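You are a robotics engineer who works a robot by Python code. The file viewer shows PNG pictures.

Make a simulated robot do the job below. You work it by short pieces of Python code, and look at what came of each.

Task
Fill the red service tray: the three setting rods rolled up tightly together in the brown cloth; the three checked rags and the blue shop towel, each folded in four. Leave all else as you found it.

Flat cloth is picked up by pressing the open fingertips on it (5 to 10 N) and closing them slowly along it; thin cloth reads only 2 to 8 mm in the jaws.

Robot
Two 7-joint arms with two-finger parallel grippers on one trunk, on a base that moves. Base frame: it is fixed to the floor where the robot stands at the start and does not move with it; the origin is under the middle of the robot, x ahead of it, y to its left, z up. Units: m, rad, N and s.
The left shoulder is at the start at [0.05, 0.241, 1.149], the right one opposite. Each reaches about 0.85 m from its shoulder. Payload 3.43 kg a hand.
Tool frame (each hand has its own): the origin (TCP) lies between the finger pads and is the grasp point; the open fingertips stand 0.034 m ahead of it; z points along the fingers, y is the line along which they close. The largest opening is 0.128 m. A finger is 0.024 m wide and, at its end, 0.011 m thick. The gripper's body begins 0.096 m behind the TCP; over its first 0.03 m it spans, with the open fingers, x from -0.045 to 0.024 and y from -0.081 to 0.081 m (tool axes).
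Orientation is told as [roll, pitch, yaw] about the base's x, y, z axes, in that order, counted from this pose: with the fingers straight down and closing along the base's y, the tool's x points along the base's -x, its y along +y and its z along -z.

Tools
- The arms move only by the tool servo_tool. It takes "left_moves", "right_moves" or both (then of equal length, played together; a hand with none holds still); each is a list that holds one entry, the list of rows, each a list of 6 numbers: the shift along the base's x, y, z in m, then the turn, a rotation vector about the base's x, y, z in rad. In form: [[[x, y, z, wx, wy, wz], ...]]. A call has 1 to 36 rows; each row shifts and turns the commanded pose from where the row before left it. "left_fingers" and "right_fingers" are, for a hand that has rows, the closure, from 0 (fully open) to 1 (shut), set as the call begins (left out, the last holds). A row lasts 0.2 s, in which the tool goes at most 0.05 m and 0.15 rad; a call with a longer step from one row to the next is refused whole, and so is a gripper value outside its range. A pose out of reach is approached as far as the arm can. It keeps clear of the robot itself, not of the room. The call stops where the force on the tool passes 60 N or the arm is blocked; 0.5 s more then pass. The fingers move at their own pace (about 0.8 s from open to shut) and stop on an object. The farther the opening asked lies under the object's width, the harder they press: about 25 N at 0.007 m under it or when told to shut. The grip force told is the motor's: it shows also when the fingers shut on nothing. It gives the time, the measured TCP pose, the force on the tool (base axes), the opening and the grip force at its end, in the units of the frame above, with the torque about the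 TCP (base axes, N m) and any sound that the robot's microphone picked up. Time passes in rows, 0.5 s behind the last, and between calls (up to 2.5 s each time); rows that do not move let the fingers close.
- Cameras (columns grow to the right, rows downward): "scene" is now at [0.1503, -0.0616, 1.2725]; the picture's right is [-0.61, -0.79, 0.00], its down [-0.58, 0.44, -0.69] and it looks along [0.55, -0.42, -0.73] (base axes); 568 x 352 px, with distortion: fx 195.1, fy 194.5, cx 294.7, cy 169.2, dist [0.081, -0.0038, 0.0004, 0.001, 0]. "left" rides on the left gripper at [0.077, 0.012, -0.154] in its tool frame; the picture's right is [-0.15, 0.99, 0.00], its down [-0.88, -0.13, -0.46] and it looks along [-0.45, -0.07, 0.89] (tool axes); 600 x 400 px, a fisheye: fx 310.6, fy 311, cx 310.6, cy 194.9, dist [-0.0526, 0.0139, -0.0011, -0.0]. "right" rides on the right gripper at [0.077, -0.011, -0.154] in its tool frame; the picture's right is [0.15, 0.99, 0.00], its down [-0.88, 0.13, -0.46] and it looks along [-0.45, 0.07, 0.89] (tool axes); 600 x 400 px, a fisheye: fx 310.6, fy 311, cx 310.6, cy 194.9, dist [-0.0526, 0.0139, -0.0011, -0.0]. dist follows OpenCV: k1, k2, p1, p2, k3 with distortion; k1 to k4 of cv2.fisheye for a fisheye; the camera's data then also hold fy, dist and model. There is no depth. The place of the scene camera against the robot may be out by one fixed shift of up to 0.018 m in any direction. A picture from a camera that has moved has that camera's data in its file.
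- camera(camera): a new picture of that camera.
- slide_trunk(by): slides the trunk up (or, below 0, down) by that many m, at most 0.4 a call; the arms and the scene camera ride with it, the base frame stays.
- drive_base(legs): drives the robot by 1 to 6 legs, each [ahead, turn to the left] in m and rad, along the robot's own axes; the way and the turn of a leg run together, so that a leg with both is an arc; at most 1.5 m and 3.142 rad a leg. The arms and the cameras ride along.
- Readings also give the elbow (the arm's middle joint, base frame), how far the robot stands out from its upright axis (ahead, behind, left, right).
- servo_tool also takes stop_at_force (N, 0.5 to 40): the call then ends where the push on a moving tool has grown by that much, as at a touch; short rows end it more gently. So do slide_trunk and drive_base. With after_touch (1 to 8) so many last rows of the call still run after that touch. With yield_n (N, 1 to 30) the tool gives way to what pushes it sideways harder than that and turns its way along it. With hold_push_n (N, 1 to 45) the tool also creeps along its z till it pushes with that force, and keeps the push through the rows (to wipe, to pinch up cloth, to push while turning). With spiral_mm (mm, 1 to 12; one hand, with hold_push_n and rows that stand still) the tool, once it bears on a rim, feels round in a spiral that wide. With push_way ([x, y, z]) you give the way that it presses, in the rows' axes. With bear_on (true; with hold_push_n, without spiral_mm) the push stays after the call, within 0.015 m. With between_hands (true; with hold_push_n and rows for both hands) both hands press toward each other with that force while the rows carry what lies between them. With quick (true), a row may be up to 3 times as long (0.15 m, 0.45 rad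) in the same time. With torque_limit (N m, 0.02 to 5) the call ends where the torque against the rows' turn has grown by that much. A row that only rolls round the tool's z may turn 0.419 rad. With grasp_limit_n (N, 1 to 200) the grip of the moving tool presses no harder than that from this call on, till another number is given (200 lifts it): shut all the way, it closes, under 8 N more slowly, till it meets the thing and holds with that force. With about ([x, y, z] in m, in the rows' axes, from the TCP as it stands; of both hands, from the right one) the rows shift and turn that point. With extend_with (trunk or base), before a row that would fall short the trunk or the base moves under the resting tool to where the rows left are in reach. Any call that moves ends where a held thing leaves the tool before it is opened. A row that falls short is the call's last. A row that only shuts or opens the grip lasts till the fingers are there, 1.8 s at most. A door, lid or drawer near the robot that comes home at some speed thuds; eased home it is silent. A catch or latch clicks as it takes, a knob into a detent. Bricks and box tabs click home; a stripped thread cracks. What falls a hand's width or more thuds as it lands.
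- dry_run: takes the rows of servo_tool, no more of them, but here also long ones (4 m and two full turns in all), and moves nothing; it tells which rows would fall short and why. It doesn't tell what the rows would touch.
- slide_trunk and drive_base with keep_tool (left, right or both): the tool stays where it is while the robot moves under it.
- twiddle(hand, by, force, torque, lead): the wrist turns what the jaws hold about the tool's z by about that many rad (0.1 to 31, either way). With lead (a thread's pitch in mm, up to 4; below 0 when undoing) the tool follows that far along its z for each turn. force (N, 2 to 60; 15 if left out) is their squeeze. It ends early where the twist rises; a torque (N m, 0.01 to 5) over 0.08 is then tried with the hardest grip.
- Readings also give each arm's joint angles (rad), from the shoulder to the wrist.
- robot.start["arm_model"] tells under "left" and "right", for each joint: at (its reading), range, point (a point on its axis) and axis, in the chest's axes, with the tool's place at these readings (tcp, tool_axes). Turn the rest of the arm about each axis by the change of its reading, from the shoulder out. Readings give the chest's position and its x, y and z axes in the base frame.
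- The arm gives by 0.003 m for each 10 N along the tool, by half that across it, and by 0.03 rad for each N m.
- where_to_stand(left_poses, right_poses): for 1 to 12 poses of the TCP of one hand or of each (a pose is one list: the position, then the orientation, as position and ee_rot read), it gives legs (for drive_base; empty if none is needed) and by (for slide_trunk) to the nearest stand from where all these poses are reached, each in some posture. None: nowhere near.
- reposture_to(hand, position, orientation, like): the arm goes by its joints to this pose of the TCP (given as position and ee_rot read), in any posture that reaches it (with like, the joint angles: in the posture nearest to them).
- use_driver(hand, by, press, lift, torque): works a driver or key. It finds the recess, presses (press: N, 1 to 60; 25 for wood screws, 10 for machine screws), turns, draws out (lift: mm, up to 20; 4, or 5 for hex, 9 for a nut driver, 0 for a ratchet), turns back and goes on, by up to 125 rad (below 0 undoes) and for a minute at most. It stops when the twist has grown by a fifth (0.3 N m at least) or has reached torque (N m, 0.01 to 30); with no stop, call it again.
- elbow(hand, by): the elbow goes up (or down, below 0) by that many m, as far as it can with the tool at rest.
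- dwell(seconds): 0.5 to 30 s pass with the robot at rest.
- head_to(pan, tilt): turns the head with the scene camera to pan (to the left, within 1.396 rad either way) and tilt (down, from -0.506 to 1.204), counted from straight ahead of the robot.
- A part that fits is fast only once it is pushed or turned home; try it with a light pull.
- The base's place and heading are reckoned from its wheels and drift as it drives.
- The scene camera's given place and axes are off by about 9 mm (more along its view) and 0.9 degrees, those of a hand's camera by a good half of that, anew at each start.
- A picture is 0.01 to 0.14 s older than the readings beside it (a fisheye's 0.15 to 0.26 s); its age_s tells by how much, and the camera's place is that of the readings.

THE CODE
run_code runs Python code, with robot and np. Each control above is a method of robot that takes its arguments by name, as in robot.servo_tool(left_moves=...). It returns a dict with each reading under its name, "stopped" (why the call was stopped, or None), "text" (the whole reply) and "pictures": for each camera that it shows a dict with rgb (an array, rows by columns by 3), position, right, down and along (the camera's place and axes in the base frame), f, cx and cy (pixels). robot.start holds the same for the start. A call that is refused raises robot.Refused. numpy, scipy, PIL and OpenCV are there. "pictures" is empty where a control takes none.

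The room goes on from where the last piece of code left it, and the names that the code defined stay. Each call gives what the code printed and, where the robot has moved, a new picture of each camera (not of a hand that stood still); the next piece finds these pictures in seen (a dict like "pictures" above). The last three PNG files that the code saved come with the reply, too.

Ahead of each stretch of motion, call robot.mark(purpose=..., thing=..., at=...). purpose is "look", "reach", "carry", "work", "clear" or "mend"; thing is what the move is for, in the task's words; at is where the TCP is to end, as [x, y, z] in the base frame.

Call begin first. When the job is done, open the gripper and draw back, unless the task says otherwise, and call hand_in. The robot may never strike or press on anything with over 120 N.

Request:
begin()

```text
The code runs in /workdir/runs/start0.
t: 0.0
left_position: [0.3678, -0.061, 1.0777]
left_ee_rot: [0.0, 0.0, 0.002]
left_force: [0.0, 0.0, 0.0]
left_torque: [0.0, 0.0, 0.0]
left_finger_gap: 0.1281
left_gripper_force: 0.0
left_joint angles: [1.944, 0.042, -1.454, 1.527, -1.201, 1.71, -1.606]
left_elbow: [0.338, 0.234, 1.265]
right_position: [0.3072, -0.4307, 1.0109]
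right_ee_rot: [0.0, 0.0, 0.0]
right_force: [0.0, 0.0, 0.0]
right_torque: [0.0, 0.0, 0.0]
right_finger_gap: 0.1281
right_gripper_force: 0.1
right_joint angles: [0.506, 1.85, -0.319, 2.117, 1.883, -1.614, 0.44]
right_elbow: [0.028, -0.541, 1.228]
trunk travel left (down, up): [-0.321, 0.08]
robot x, y, heading: [-0.0009, -0.0013, 0.003]
stands out: [0.42, 0.28, 0.3, 0.61]
chest position: [-0.0, 0.0, 1.1494]
chest axes: [[1.0, 0.0, 0.0], [0.0, 1.0, 0.0], [0.0, 0.0, 1.0]]
head pan, tilt: [-0.654, 0.813]
at 0 s; pictures: scene, right, left
```

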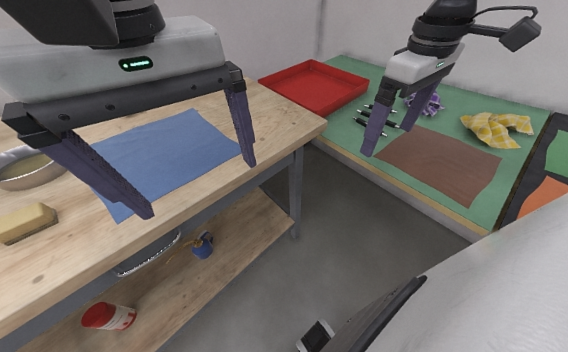

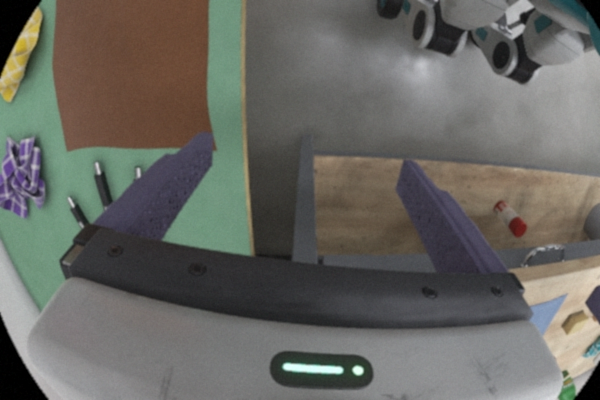

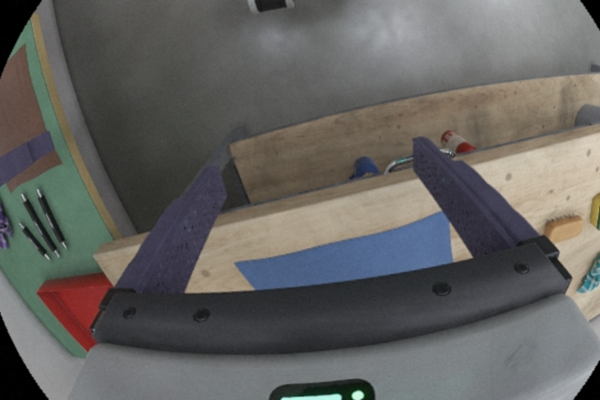

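```python
import os, json
from PIL import Image
print(os.getcwd(), os.listdir('.'))
def show(d,ind=0):
    for k,v in d.items():
        if isinstance(v,dict): print(' '*ind+k+':'); show(v,ind+2)
        elif isinstance(v,np.ndarray): print(' '*ind+k, v.shape if v.size>12 else v)
        else: print(' '*ind+k, str(v)[:700])
show(robot.start)
print([m for m in dir(robot) if not m.startswith('_')])
for n,p in robot.start['pictures'].items():
    im=Image.fromarray(p['rgb']); im.resize((im.width*3,im.height*3),Image.LANCZOS).save(f'{n}.png')
```

```text
/workdir/runs/start0 ['now.json', '.link', '.new', '.mark', '.shown', 'printed.txt', 'pics']
stopped None
text t: 0.0
left_position: [0.3678, -0.061, 1.0777]
left_ee_rot: [0.0, 0.0, 0.002]
left_force: [0.0, 0.0, 0.0]
left_torque: [0.0, 0.0, 0.0]
left_finger_gap: 0.1281
left_gripper_force: 0.0
left_joint angles: [1.944, 0.042, -1.454, 1.527, -1.201, 1.71, -1.606]
left_elbow: [0.338, 0.234, 1.265]
right_position: [0.3072, -0.4307, 1.0109]
right_ee_rot: [0.0, 0.0, 0.0]
right_force: [0.0, 0.0, 0.0]
right_torque: [0.0, 0.0, 0.0]
right_finger_gap: 0.1281
right_gripper_force: 0.1
right_joint angles: [0.506, 1.85, -0.319, 2.117, 1.883, -1.614, 0.44]
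right_elbow: [0.028, -0.541, 1.228]
trunk travel left (down, up): [-0.321, 0.08]
robot x, y, heading: [-0.0009, -0.0013, 0.003]
stands out: [0.42, 0.28, 0.3, 0.6
t 0.0
left_position [0.3678, -0.061, 1.0777]
left_ee_rot [0.0, 0.0, 0.002]
left_force [0.0, 0.0, 0.0]
left_torque [0.0, 0.0, 0.0]
left_finger_gap 0.1281
left_gripper_force 0.0
left_joint angles [1.944, 0.042, -1.454, 1.527, -1.201, 1.71, -1.606]
left_elbow [0.338, 0.234, 1.265]
right_position [0.3072, -0.4307, 1.0109]
right_ee_rot [0.0, 0.0, 0.0]
right_force [0.0, 0.0, 0.0]
right_torque [0.0, 0.0, 0.0]
right_finger_gap 0.1281
right_gripper_force 0.1
right_joint angles [0.506, 1.85, -0.319, 2.117, 1.883, -1.614, 0.44]
right_elbow [0.028, -0.541, 1.228]
trunk travel left (down, up) [-0.321, 0.08]
robot x, y, heading [-0.0009, -0.0013, 0.003]
stands out [0.42, 0.28, 0.3, 0.61]
chest position [-0.0, 0.0, 1.1494]
chest axes [[1.0, 0.0, 0.0], [0.0, 1.0, 0.0], [0.0, 0.0, 1.0]]
head pan, tilt [-0.654, 0.813]
pictures:
  scene:
    position [ 0.1503 -0.0616  1.2725]
    right [-0.6085 -0.7935  0.    ]
    down [-0.5765  0.4421 -0.6871]
    along [ 0.5452 -0.4181 -0.7266]
    f 195.1
    cx 294.7
    cy 169.2
    fy 194.5
    dist [ 0.081  -0.0038  0.0004  0.001   0.    ]
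    model radial
    age_s 0.04
    rgb (352, 568, 3)
  right:
    position [ 0.2295 -0.4416  1.1643]
    right [-1.471e-01  9.891e-01 -7.000e-04]
    down [0.8807 0.1312 0.4551]
    along [ 0.4502  0.0663 -0.8904]
    f 310.6
    cx 310.6
    cy 194.9
    fy 311.0
    dist [-0.0526  0.0139 -0.0011 -0.    ]
    model fisheye
    age_s 0.201
    rgb (400, 600, 3)
  left:
    position [ 0.2894 -0.0494  1.2314]
    right [ 0.1436  0.9897 -0.001 ]
    down [ 0.8809 -0.1275  0.4556]
    along [ 0.4508 -0.0662 -0.8902]
    f 310.6
    cx 310.6
    cy 194.9
    fy 311.0
    dist [-0.0526  0.0139 -0.0011 -0.    ]
    model fisheye
    age_s 0.209
    rgb (400, 600, 3)
arm_model:
  left:
    at [1.94342, 0.04189, -1.45351, 1.52786, -1.20079, 1.71025, -1.60553]
    range [[-1.15192, 2.96706], [-0.40143, 2.56563], [-2.56563, 2.56563], [0.03491, 2.51327], [-2.86234, 2.86234], [-2.00713, 2.00713], [-3.00197, 3.00197]]
    point [[0.05, 0.1768, 0.0], [0.05, 0.2412, 0.0], [0.1365, 0.245, 0.0338], [0.3384, 0.2343, 0.1153], [0.3605, 0.141, 0.1358], [0.3678, -0.0609, 0.1643], [0.3678, -0.0609, 0.1093]]
    axis [[0.0, -1.0, 0.0], [-0.3641, 0.0, 0.9314], [-0.9305, -0.0419, -0.3638], [0.3662, -0.1169, -0.9232], [-0.0361, 0.9895, -0.1396], [0.9993, 0.0364, 0.0], [0.0, 0.0006, 1.0]]
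    slides [False, False, False, False, False, False, False]
    tcp [0.3678, -0.061, -0.0717]
    tool_axes [[-1.0, -0.0017, 0.0], [-0.0017, 1.0, -0.0006], [0.0, -0.0006, -1.0]]
  right:
    at [0.50562, 1.84935, -0.31905, 2.11674, 1.88321, -1.61391, 0.44]
    range [[-1.15192, 2.96706], [-0.40143, 2.56563], [-2.56563, 2.56563], [0.03491, 2.51327], [-2.86234, 2.86234], [-2.00713, 2.00713], [-3.00197, 3.00197]]
    point [[0.05, -0.1767, 0.0], [0.05, -0.2411, 0.0], [0.0376, -0.3306, 0.0224], [0.0282, -0.5409, 0.0785], [0.1229, -0.5174, 0.0887], [0.3073, -0.4306, 0.0974], [0.3073, -0.4307, 0.0424]]
    axis [[0.0, -1.0, 0.0], [-0.8749, 0.0, -0.4844], [-0.1332, -0.9615, 0.2406], [-0.1677, 0.2611, 0.9506], [0.904, 0.4254, 0.0426], [0.4258, -0.9048, 0.0003], [-0.0003, -0.0005, -1.0]]
    slides [False, False, False, False, False, False, False]
    tcp [0.3072, -0.4307, -0.1386]
    tool_axes [[-1.0, 0.0001, 0.0003], [0.0001, 1.0, -0.0005], [-0.0003, -0.0005, -1.0]]
['Refused', 'start']
at 0 s; pictures: scene.png, right.png, left.png
```

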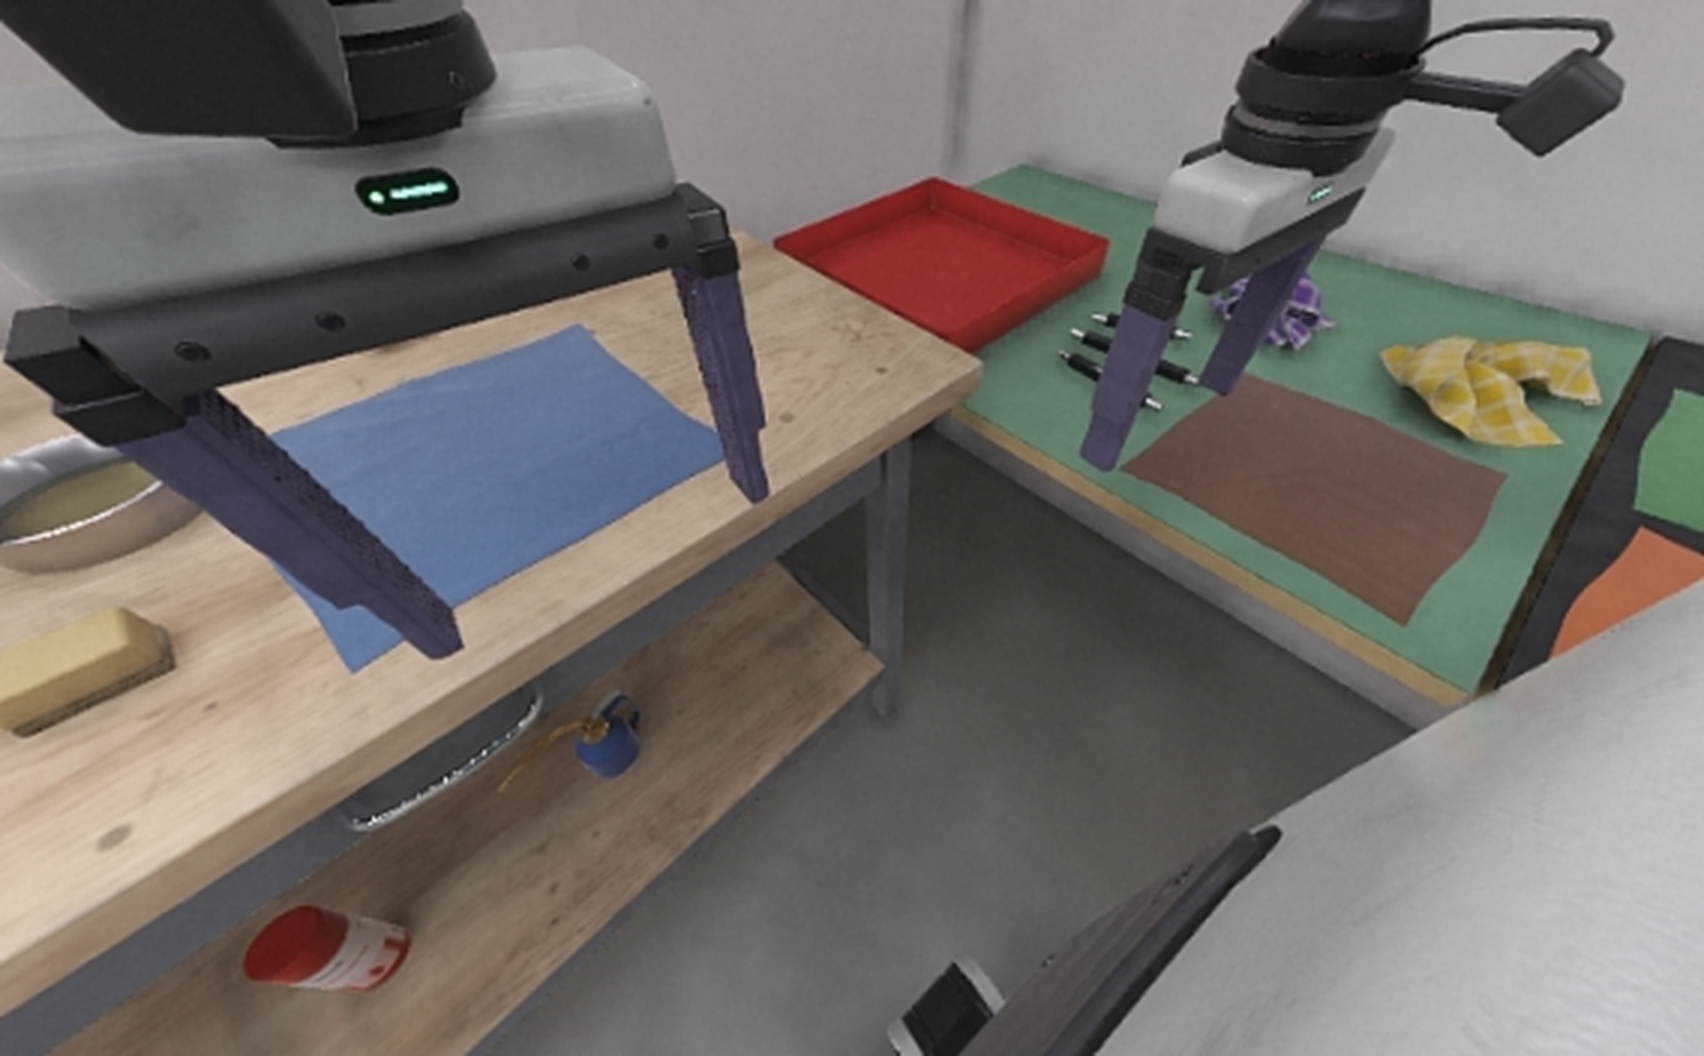

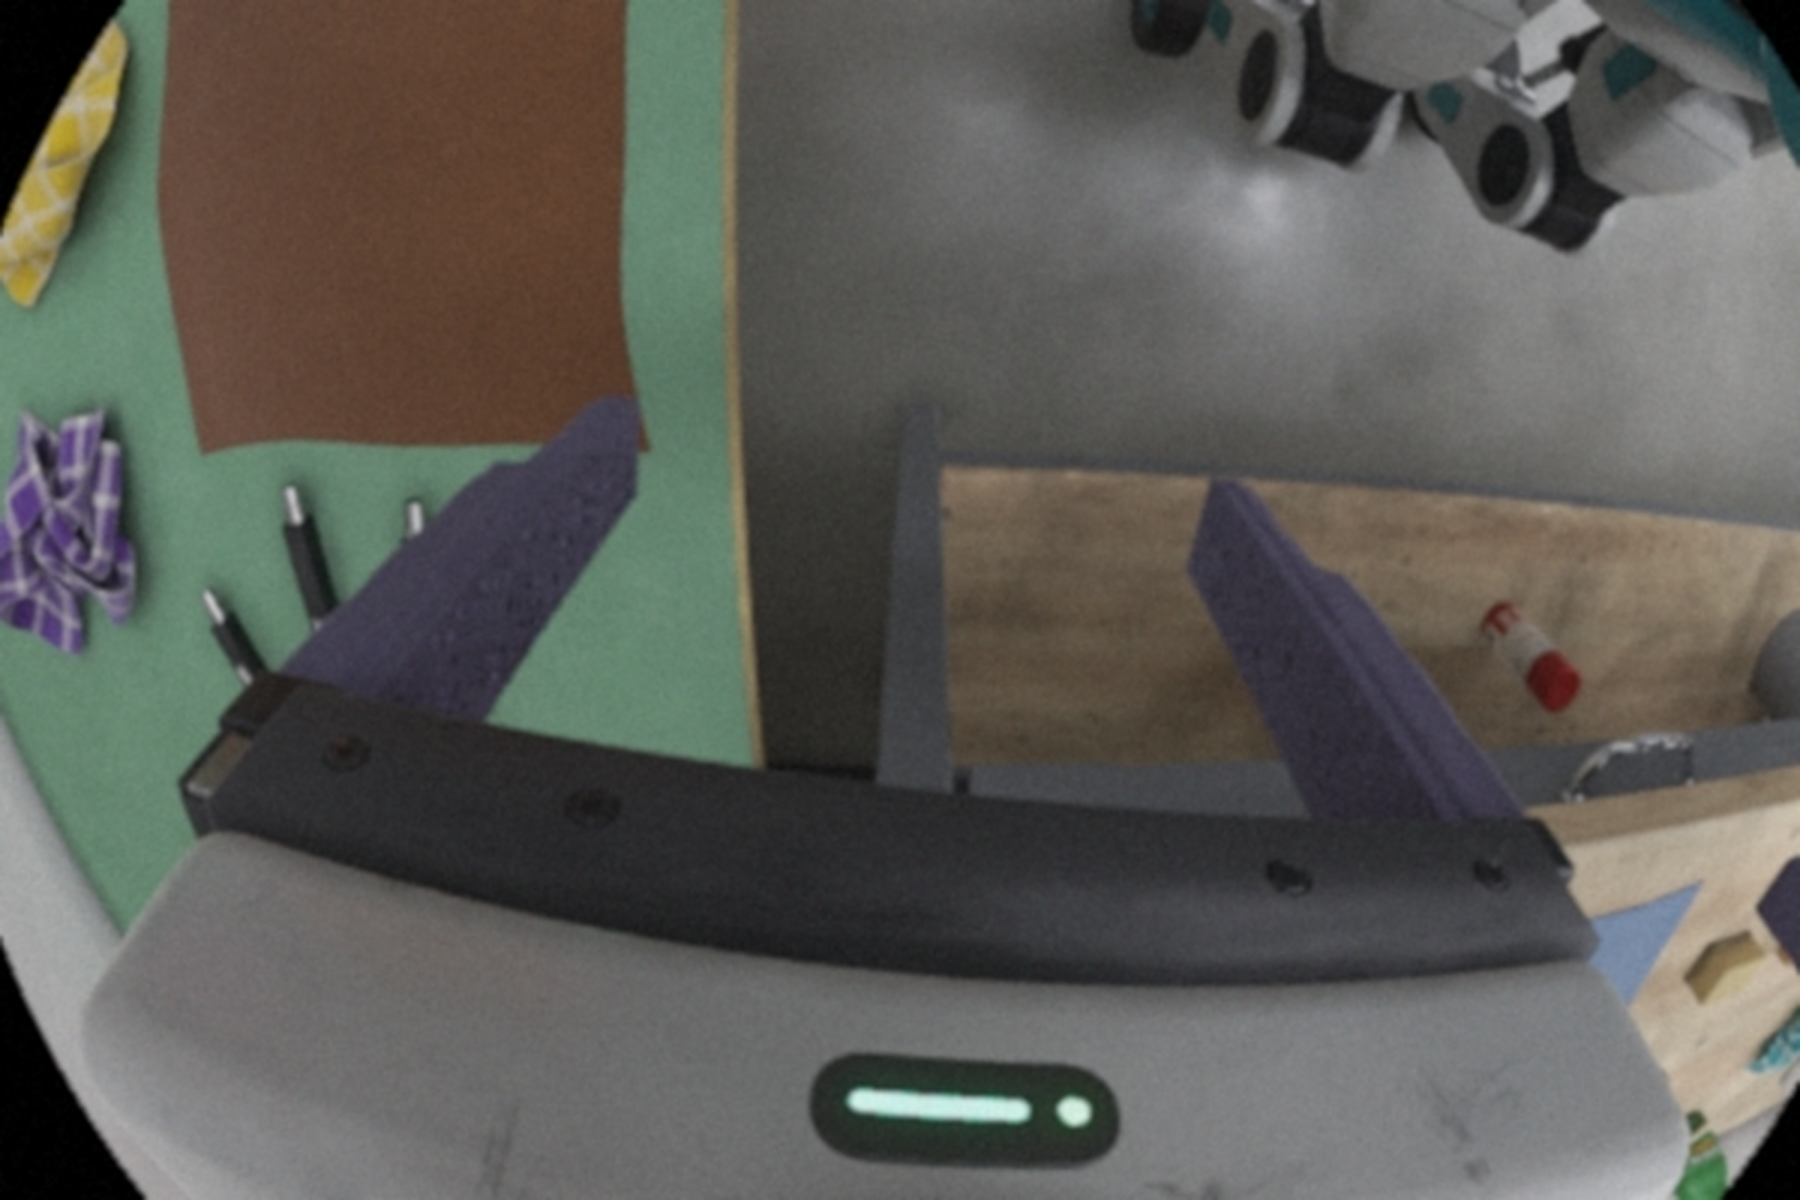

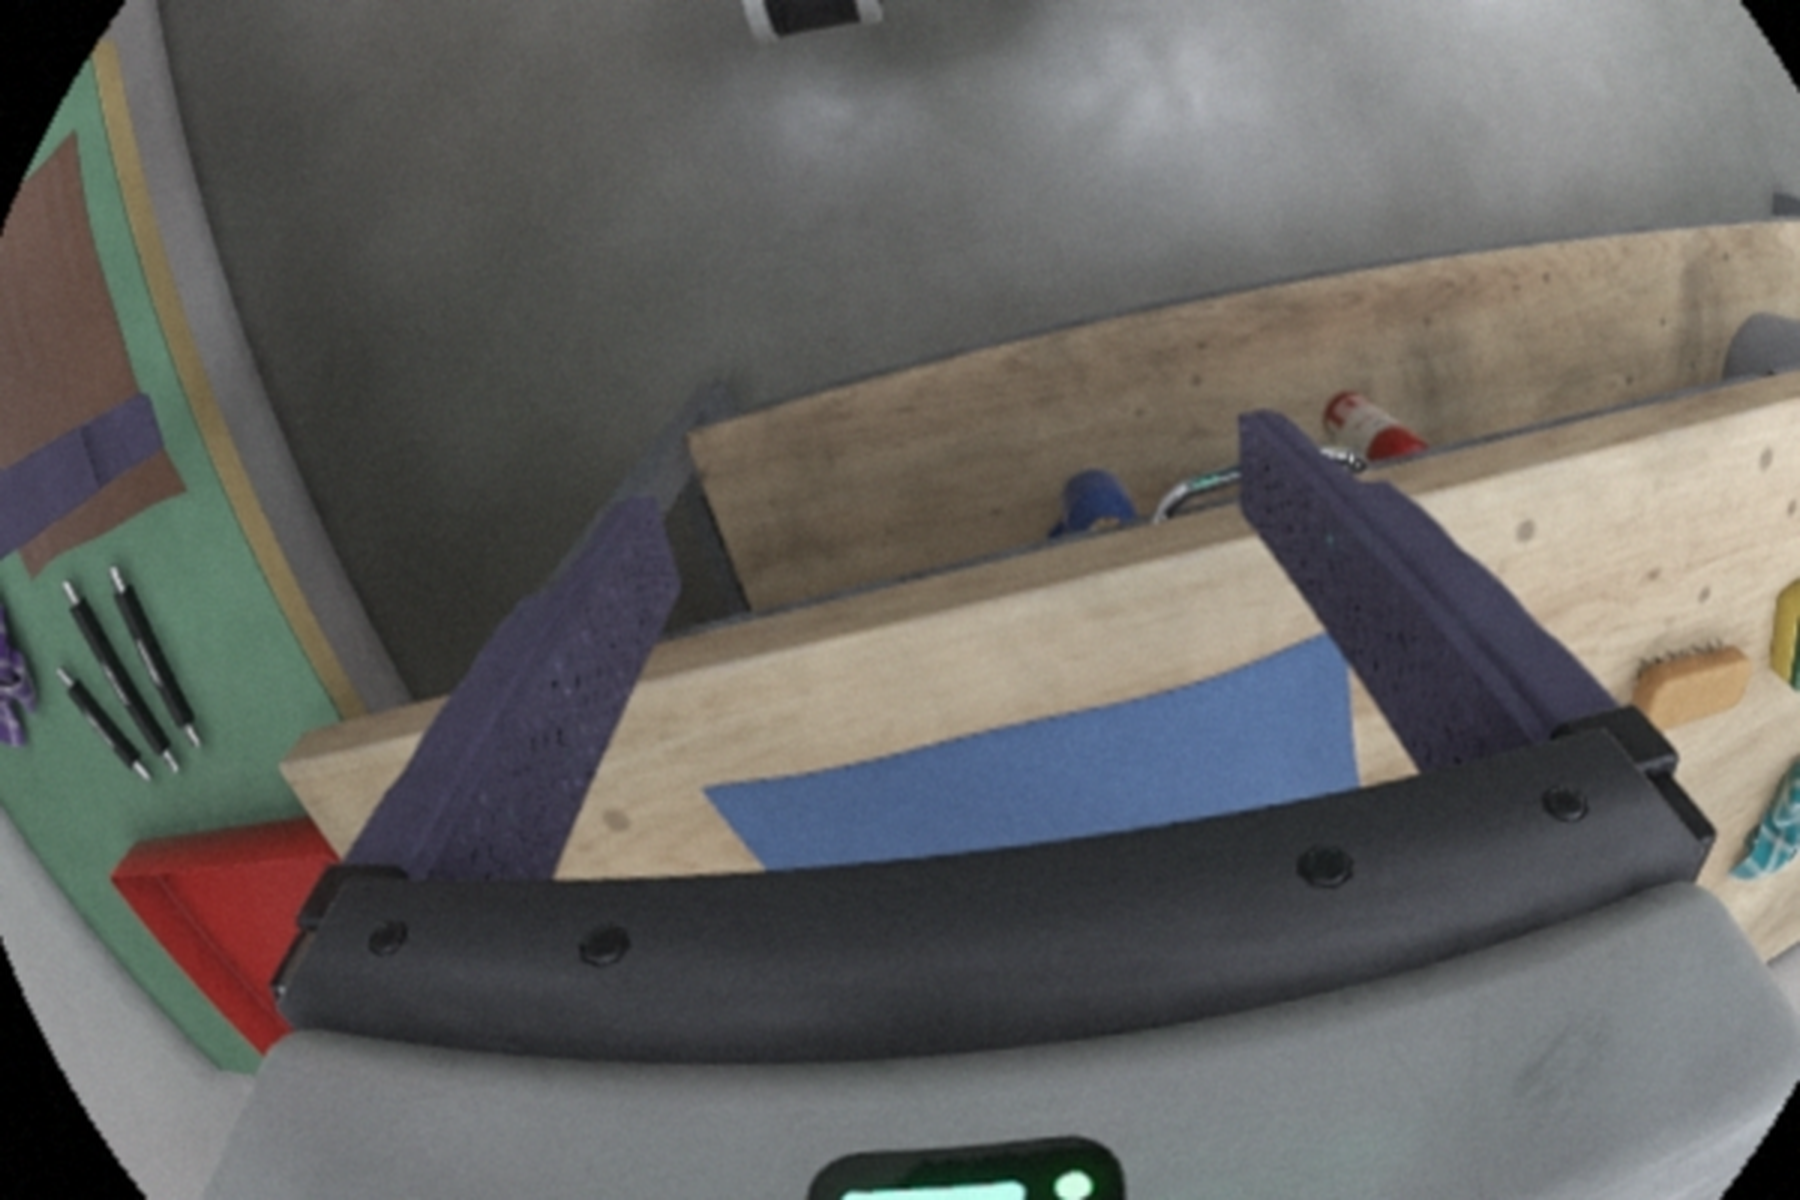

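```python
import cv2, time
from scipy.spatial.transform import Rotation as Rot
def camR(p): return np.array([p['right'],p['down'],p['along']],float)
def Kof(p): return np.array([[p['f'],0,p['cx']],[0,p.get('fy',p['f']),p['cy']],[0,0,1.]])
def rays(p,uv):
    uv=np.array(uv,float).reshape(-1,1,2); D=np.array(p['dist'],float)
    if p['model']=='fisheye': n=cv2.fisheye.undistortPoints(uv,Kof(p),D[:4])
    else: n=cv2.undistortPointsIter(uv,Kof(p),D,None,None,(3,100,1e-9))
    n=n.reshape(-1,2); d=np.c_[n,np.ones(len(n))]@camR(p)
    return d/np.linalg.norm(d,axis=1,keepdims=True)
def onz(p,uv,z):
    d=rays(p,uv); o=np.array(p['position'],float)
    return o+d*((z-o[2])/d[:,2])[:,None]
def proj(p,P):
    P=np.array(P,float).reshape(-1,3); c=(P-np.array(p['position']))@camR(p).T; D=p['dist']
    if p['model']=='fisheye':
        r=np.hypot(c[:,0],c[:,1])+1e-12; th=np.arctan2(r,c[:,2])
        td=th*(1+D[0]*th**2+D[1]*th**4+D[2]*th**6+D[3]*th**8)
        x=c[:,0]/r*td; y=c[:,1]/r*td; bad=th>1.5
    else:
        zz=np.maximum(c[:,2],1e-6); a=c[:,0]/zz; b=c[:,1]/zz; r2=a*a+b*b
        k=1+D[0]*r2+D[1]*r2**2+D[4]*r2**3
        x=a*k+2*D[2]*a*b+D[3]*(r2+2*a*a); y=b*k+D[2]*(r2+2*b*b)+2*D[3]*a*b; bad=(c[:,2]<=0)|(r2>5)
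    uv=np.c_[x*p['f']+p['cx'],y*p.get('fy',p['f'])+p['cy']]; uv[bad]=-1000
    return uv
def tri(*obs):
    A=np.zeros((3,3)); b=np.zeros(3); L=[]
    for p,uv in obs:
        d=rays(p,uv)[0]; o=np.array(p['position']); M=np.eye(3)-np.outer(d,d); A+=M; b+=M@o; L.append((M,o))
    X=np.linalg.solve(A,b); return X,[round(float(np.linalg.norm(M@(X-o))),4) for M,o in L]
def big(p,name,s=3,box=None):
    im=Image.fromarray(p['rgb'])
    if box: im=im.crop(box)
    im.resize((int(im.width*s),int(im.height*s)),Image.LANCZOS).save(name+'.png')
S0=robot.start['pictures']
np.set_printoptions(precision=4,suppress=True,linewidth=150)
t3=lambda u,v:((u+.5)/3-.5,(v+.5)/3-.5)
print('brown corner',tri((S0['scene'],t3(1121,468)),(S0['right'],t3(650,452)),(S0['left'],t3(187,492))))
print('brown corner2',tri((S0['scene'],t3(1408,625)),(S0['left'],t3(76,130))))
print('rod end',tri((S0['scene'],t3(1162,408)),(S0['right'],t3(415,502)),(S0['left'],t3(114,567))))
print('blue',tri((S0['scene'],t3(354,671)),(S0['right'],t3(1704,880)),(S0['left'],t3(1330,632))))
print('bench corner',tri((S0['scene'],t3(982,363)),(S0['left'],t3(281,766))))
print('tray corner',tri((S0['scene'],t3(1108,241)),(S0['left'],t3(113,877))))
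robot.mark(purpose='look',thing='the checked rags, the blue shop towel and the tray',at=[0.3678,-0.061,1.0777])
r=robot.head_to(pan=0.55,tilt=0.65); H1=r['pictures'].get('scene') or robot.camera(camera='scene')['pictures']['scene']; big(H1,'h1')
r=robot.head_to(pan=-1.39,tilt=0.7); H2=r['pictures'].get('scene') or robot.camera(camera='scene')['pictures']['scene']; big(H2,'h2')
print(r['text'])
```

```text
brown corner (array([ 0.3616, -0.5342,  0.8355]), [0.0132, 0.0064, 0.0106])
brown corner2 (array([ 0.1114, -0.5548,  0.8398]), [0.0092, 0.0092])
rod end (array([ 0.3921, -0.6408,  0.8449]), [0.0143, 0.0072, 0.0108])
blue (array([0.5075, 0.0925, 0.9011]), [0.0128, 0.0102, 0.0048])
bench corner (array([ 0.518 , -0.4676,  0.9136]), [0.0121, 0.0121])
tray corner (array([ 0.6589, -0.8588,  0.8871]), [0.0159, 0.0159])
t: 4.1
left_position: [0.3678, -0.061, 1.0777]
left_ee_rot: [0.0, 0.0, 0.002]
left_force: [-0.1, 0.0, -0.1]
left_torque: [-0.01, -0.02, 0.0]
left_finger_gap: 0.1281
left_gripper_force: 0.1
left_joint angles: [1.944, 0.042, -1.454, 1.527, -1.201, 1.71, -1.606]
left_elbow: [0.338, 0.234, 1.265]
right_position: [0.3072, -0.4308, 1.0109]
right_ee_rot: [0.0, 0.0, 0.0]
right_force: [0.0, 0.0, 0.0]
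right_torque: [-0.01, 0.0, 0.0]
right_finger_gap: 0.1281
right_gripper_force: 0.1
right_joint angles: [0.506, 1.85, -0.319, 2.117, 1.883, -1.614, 0.44]
right_elbow: [0.028, -0.541, 1.228]
trunk travel left (down, up): [-0.321, 0.08]
robot x, y, heading: [-0.0009, -0.0013, 0.003]
stands out: [0.42, 0.28, 0.3, 0.61]
chest position: [-0.0, 0.0, 1.1494]
chest axes: [[1.0, 0.0, 0.0], [0.0, 1.0, 0.0], [0.0, 0.0, 1.0]]
head pan, tilt: [-1.388, 0.7]
at 4 s; pictures: scene, h1.png, h2.png
```

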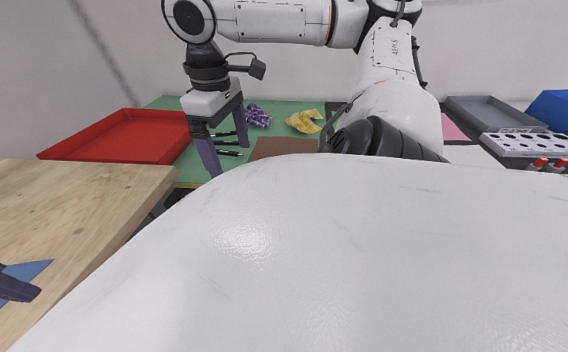

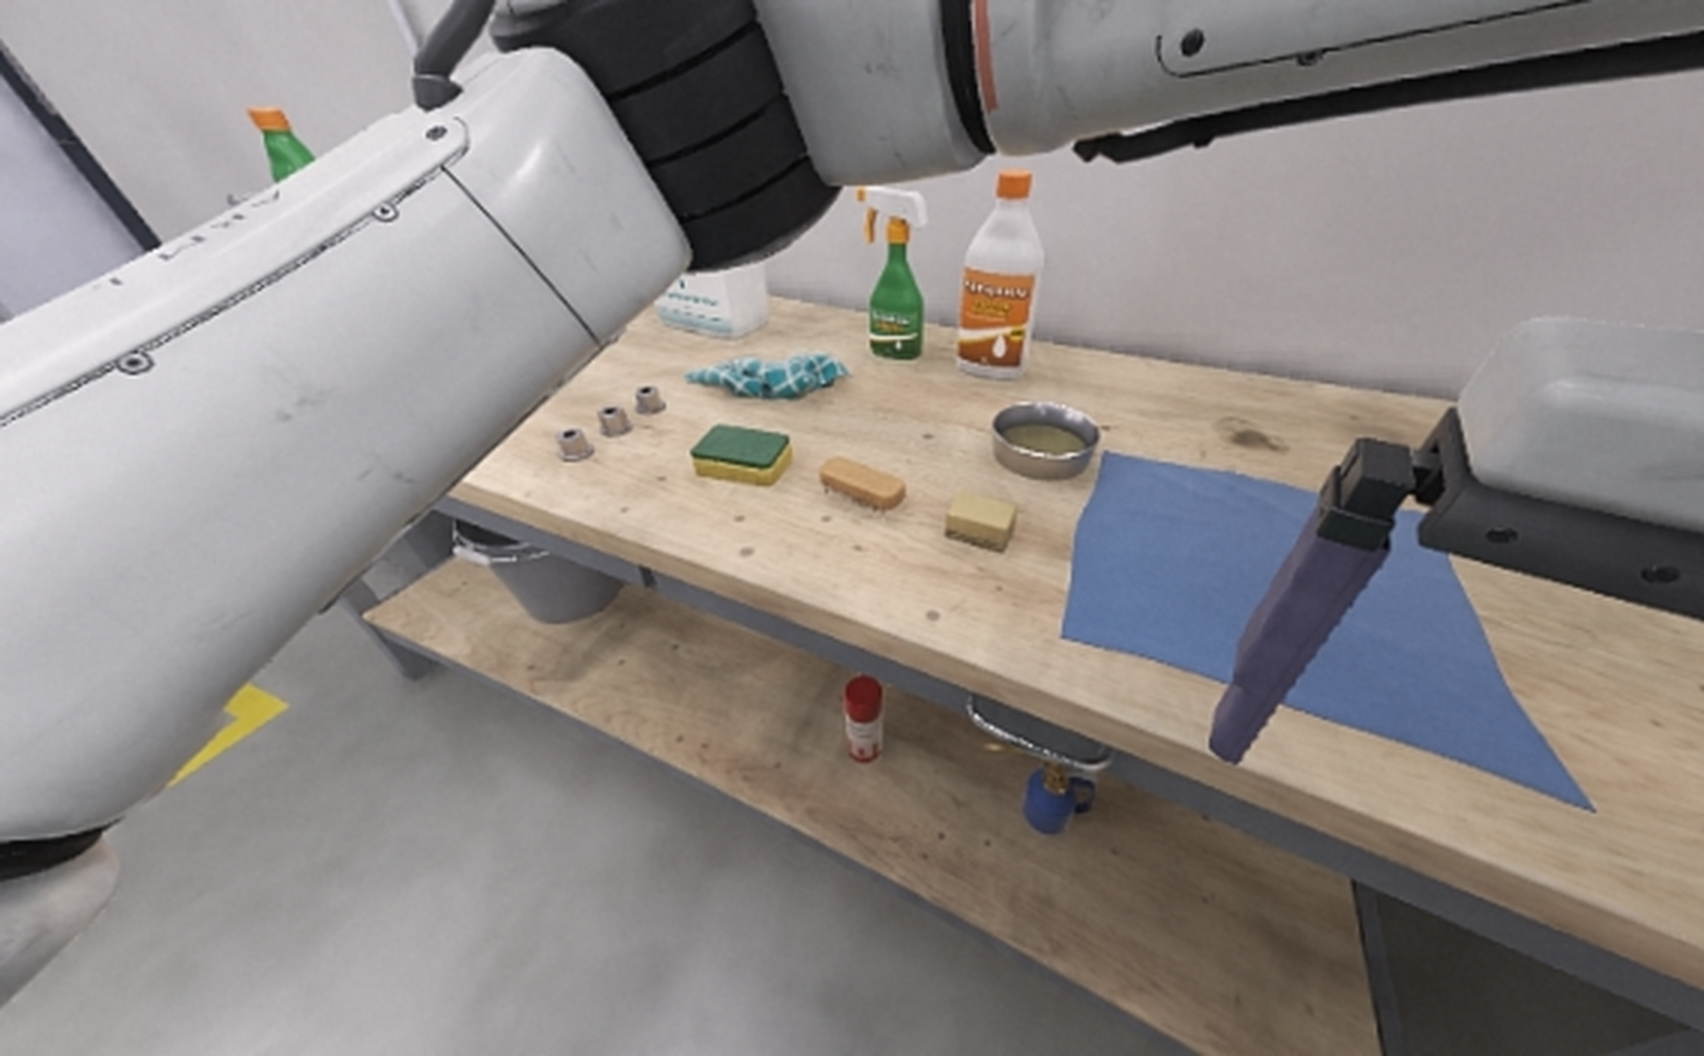

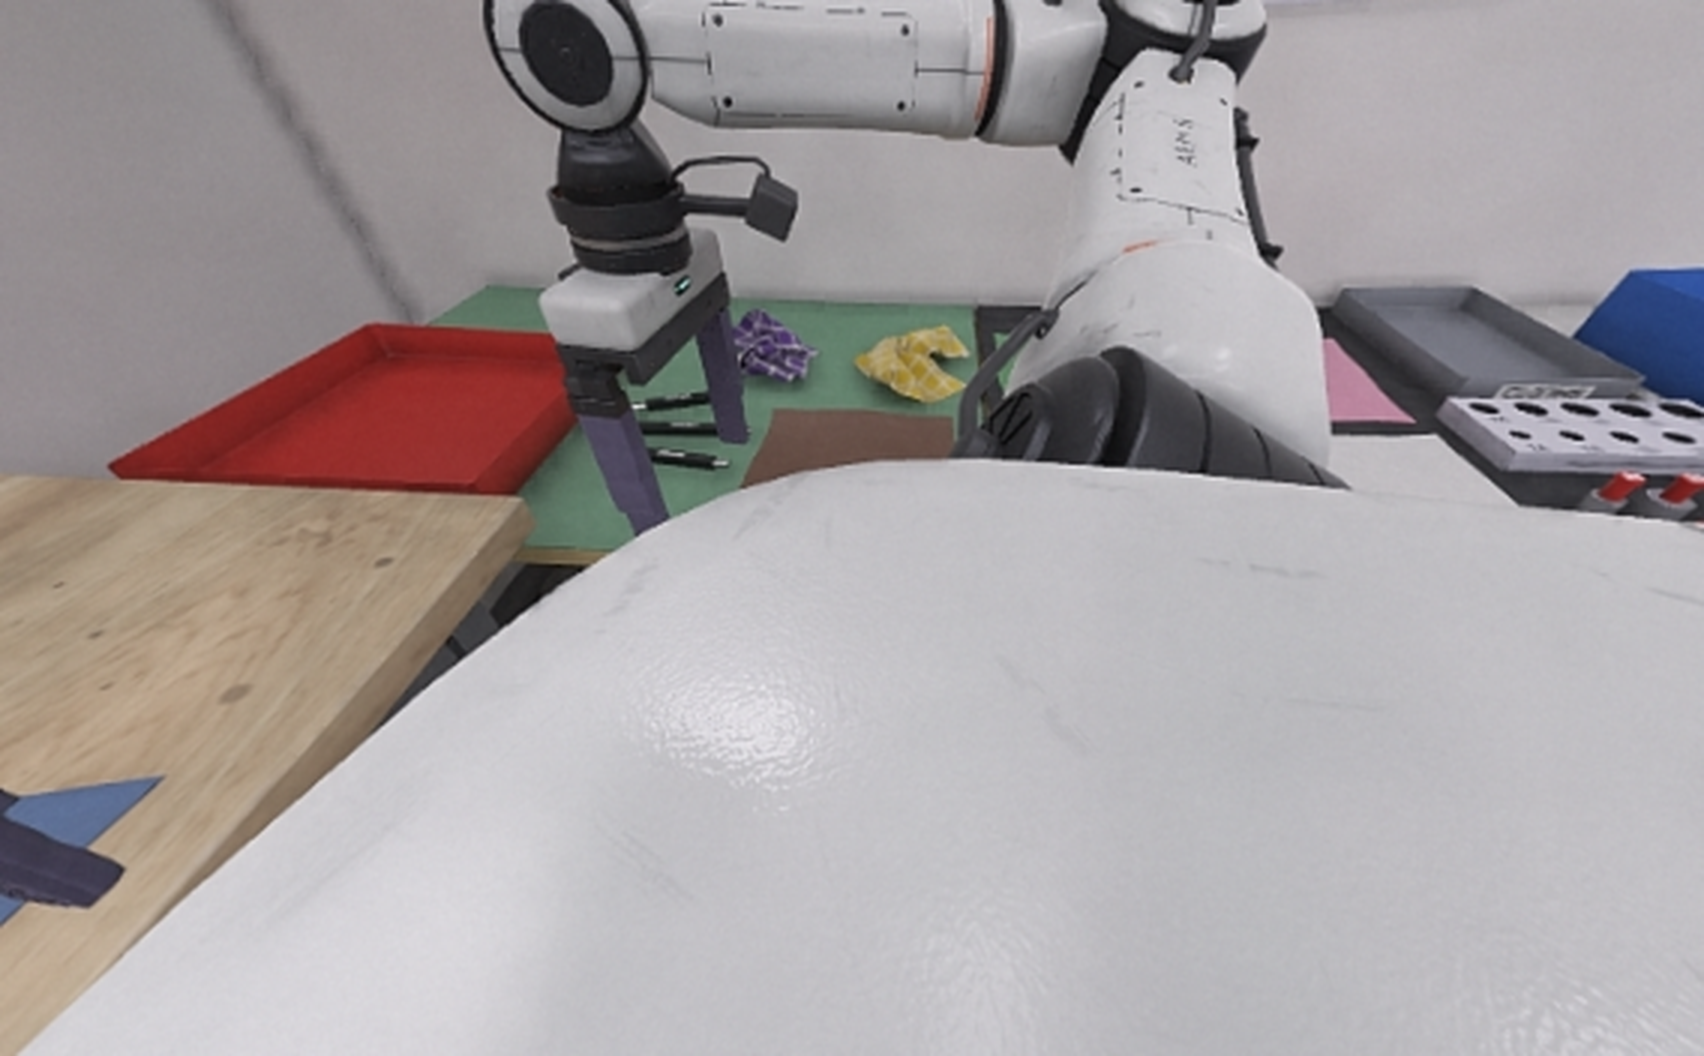

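```python
def ortho(p,z,xr,yr,res=0.001,grid=0.05,name=None,pts=None,lab=True):
    # up = +x, left = +y
    xs=np.arange(xr[1],xr[0],-res); ys=np.arange(yr[1],yr[0],-res)
    X,Y=np.meshgrid(xs,ys,indexing='ij'); uv=proj(p,np.c_[X.ravel(),Y.ravel(),np.full(X.size,z)]).astype(np.float32)
    im=cv2.remap(p['rgb'],uv[:,0].reshape(X.shape),uv[:,1].reshape(X.shape),cv2.INTER_CUBIC)
    im=np.ascontiguousarray(im)
    if grid:
        ov=im.copy()
        for x in np.arange(np.ceil(xr[0]/grid)*grid,xr[1],grid):
            v=int(round((xr[1]-x)/res)); cv2.line(ov,(0,v),(im.shape[1],v),(255,255,255),1)
        for y in np.arange(np.ceil(yr[0]/grid)*grid,yr[1],grid):
            u=int(round((yr[1]-y)/res)); cv2.line(ov,(u,0),(u,im.shape[0]),(255,255,255),1)
        im=cv2.addWeighted(ov,0.3,im,0.7,0)
        for x in np.arange(np.ceil(xr[0]/grid)*grid,xr[1],grid):
            v=int(round((xr[1]-x)/res)); cv2.putText(im,f'x{x:.2f}',(2,v-2),0,0.42,(255,255,0),1,cv2.LINE_AA)
        for y in np.arange(np.ceil(yr[0]/grid)*grid,yr[1],grid):
            u=int(round((yr[1]-y)/res)); cv2.putText(im,f'{y:.2f}',(u+2,12),0,0.42,(0,255,255),1,cv2.LINE_AA)
    if pts is not None:
        for q in pts: cv2.drawMarker(im,(int(round((yr[1]-q[1])/res)),int(round((xr[1]-q[0])/res))),(255,0,255),cv2.MARKER_CROSS,12,1)
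    if name: Image.fromarray(im).save(name+'.png')
    return im
ortho(H1,0.905,(0.3,1.25),(-0.5,1.1),0.00125,0.1,'o1')
ortho(S0['scene'],0.835,(-0.2,1.15),(-1.3,-0.3),0.00125,0.1,'o2')
a=ortho(S0['right'],0.835,(-0.1,0.7),(-1.2,-0.4),0.00125,0.1)
b=ortho(S0['left'],0.905,(0.3,1.1),(-0.5,0.5),0.00125,0.1)
Image.fromarray(np.hstack([a,b])).save('o3.png')
```

```text
at 4 s; pictures: o1.png, o2.png, o3.png
```

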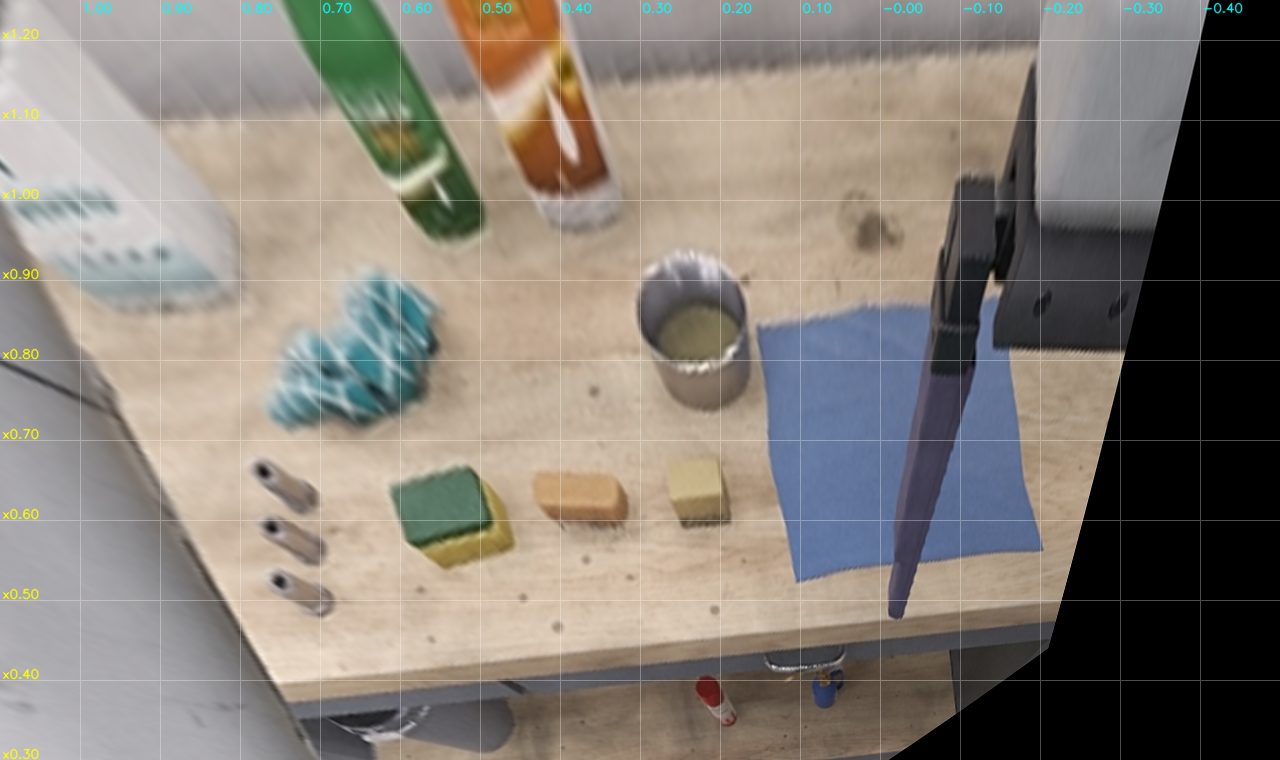

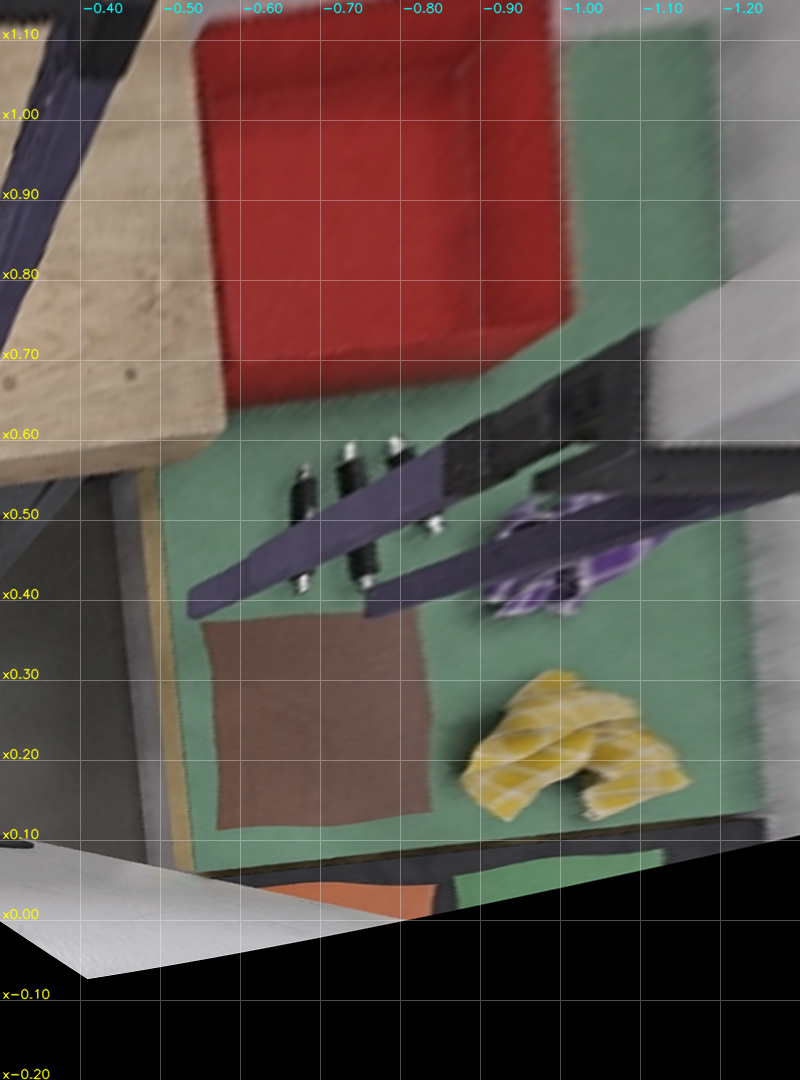

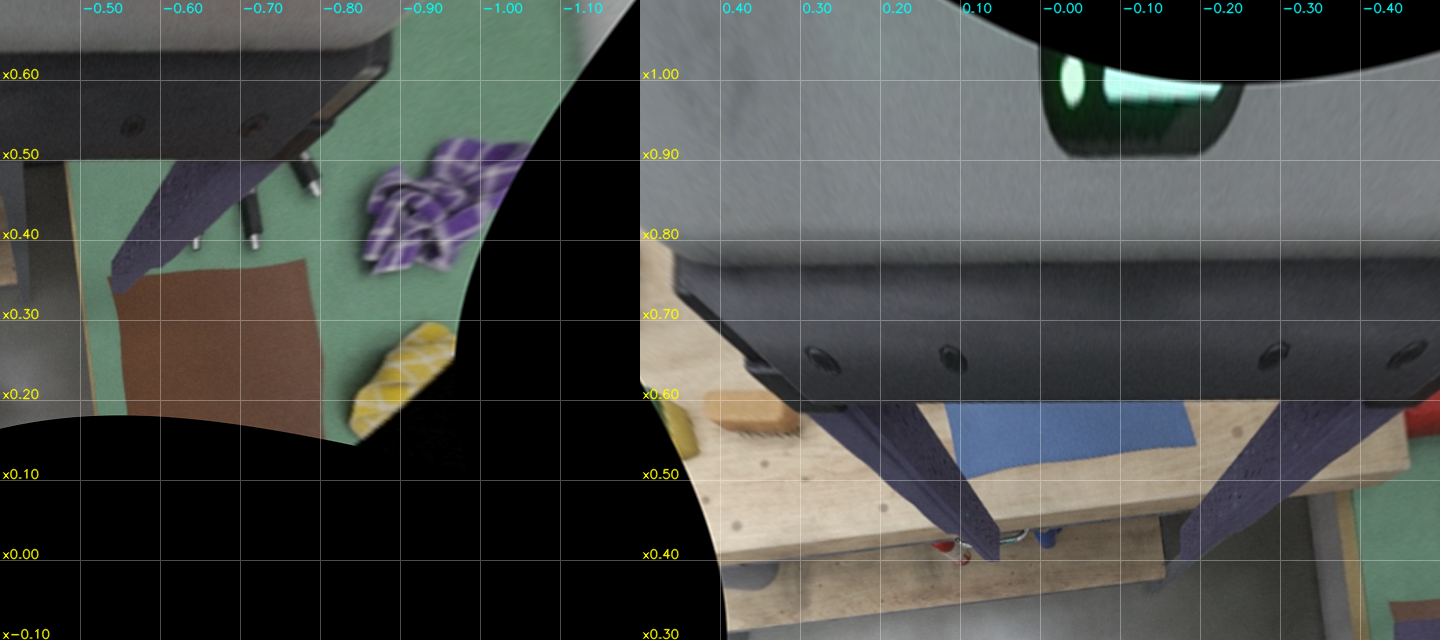

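```python
from scipy.optimize import least_squares
AM=robot.start['arm_model']
R0=np.diag([-1.,1,-1])
def fk(h,q,full=False):
    m=AM[h]; Rm=np.eye(3); t=np.zeros(3); pts=[]
    for i in range(7):
        a=np.array(m['axis'][i]); a=a/np.linalg.norm(a); p=np.array(m['point'][i])
        pts.append(Rm@p+t)
        Ri=Rot.from_rotvec(a*(q[i]-m['at'][i])).as_matrix()
        t=Rm@(p-Ri@p)+t; Rm=Rm@Ri
    P=Rm@np.array(m['tcp'])+t; Rt=Rm@np.array(m['tool_axes']).T
    return (P,Rt,np.array(pts)) if full else (P,Rt)
def eeR(e): return Rot.from_euler('xyz',e).as_matrix()@R0
def Ree(Rm): return Rot.from_matrix(Rm@R0.T).as_euler('xyz')
for h in ['left','right']:
    print(h,fk(h,np.zeros(7),True))
a=Image.fromarray(S0['left']['rgb']).crop((0,170,100,280)).resize((800,880),Image.BICUBIC)
b=Image.fromarray(S0['right']['rgb']).crop((0,120,160,240)).resize((1173,880),Image.BICUBIC)
Image.fromarray(np.hstack([np.array(a),np.array(b)])).save('a.png')
big(S0['scene'],'b',8,(340,80,550,220))
```

```text
left (array([ 0.05  ,  0.2412, -0.846 ]), array([[-1.    , -0.0001,  0.0001],
       [-0.0001,  1.    ,  0.0001],
       [-0.0001,  0.0001, -1.    ]]), array([[ 0.05  ,  0.1768,  0.    ],
       [ 0.05  ,  0.2412,  0.    ],
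       [ 0.05  ,  0.2411, -0.0929],
       [ 0.07  ,  0.2412, -0.31  ],
       [ 0.05  ,  0.2411, -0.406 ],
       [ 0.05  ,  0.2412, -0.61  ],
       [ 0.05  ,  0.2412, -0.665 ]]))
right (array([ 0.0499, -0.241 , -0.8461]), array([[-1.    , -0.0001, -0.    ],
       [-0.0001,  1.    ,  0.    ],
       [ 0.    ,  0.    , -1.    ]]), array([[ 0.05  , -0.1767,  0.    ],
       [ 0.05  , -0.2411,  0.    ],
       [ 0.05  , -0.2411, -0.0931],
       [ 0.07  , -0.2411, -0.31  ],
       [ 0.05  , -0.2411, -0.4061],
       [ 0.05  , -0.241 , -0.6101],
       [ 0.0499, -0.2411, -0.6651]]))
at 4 s; pictures: a.png, b.png
```

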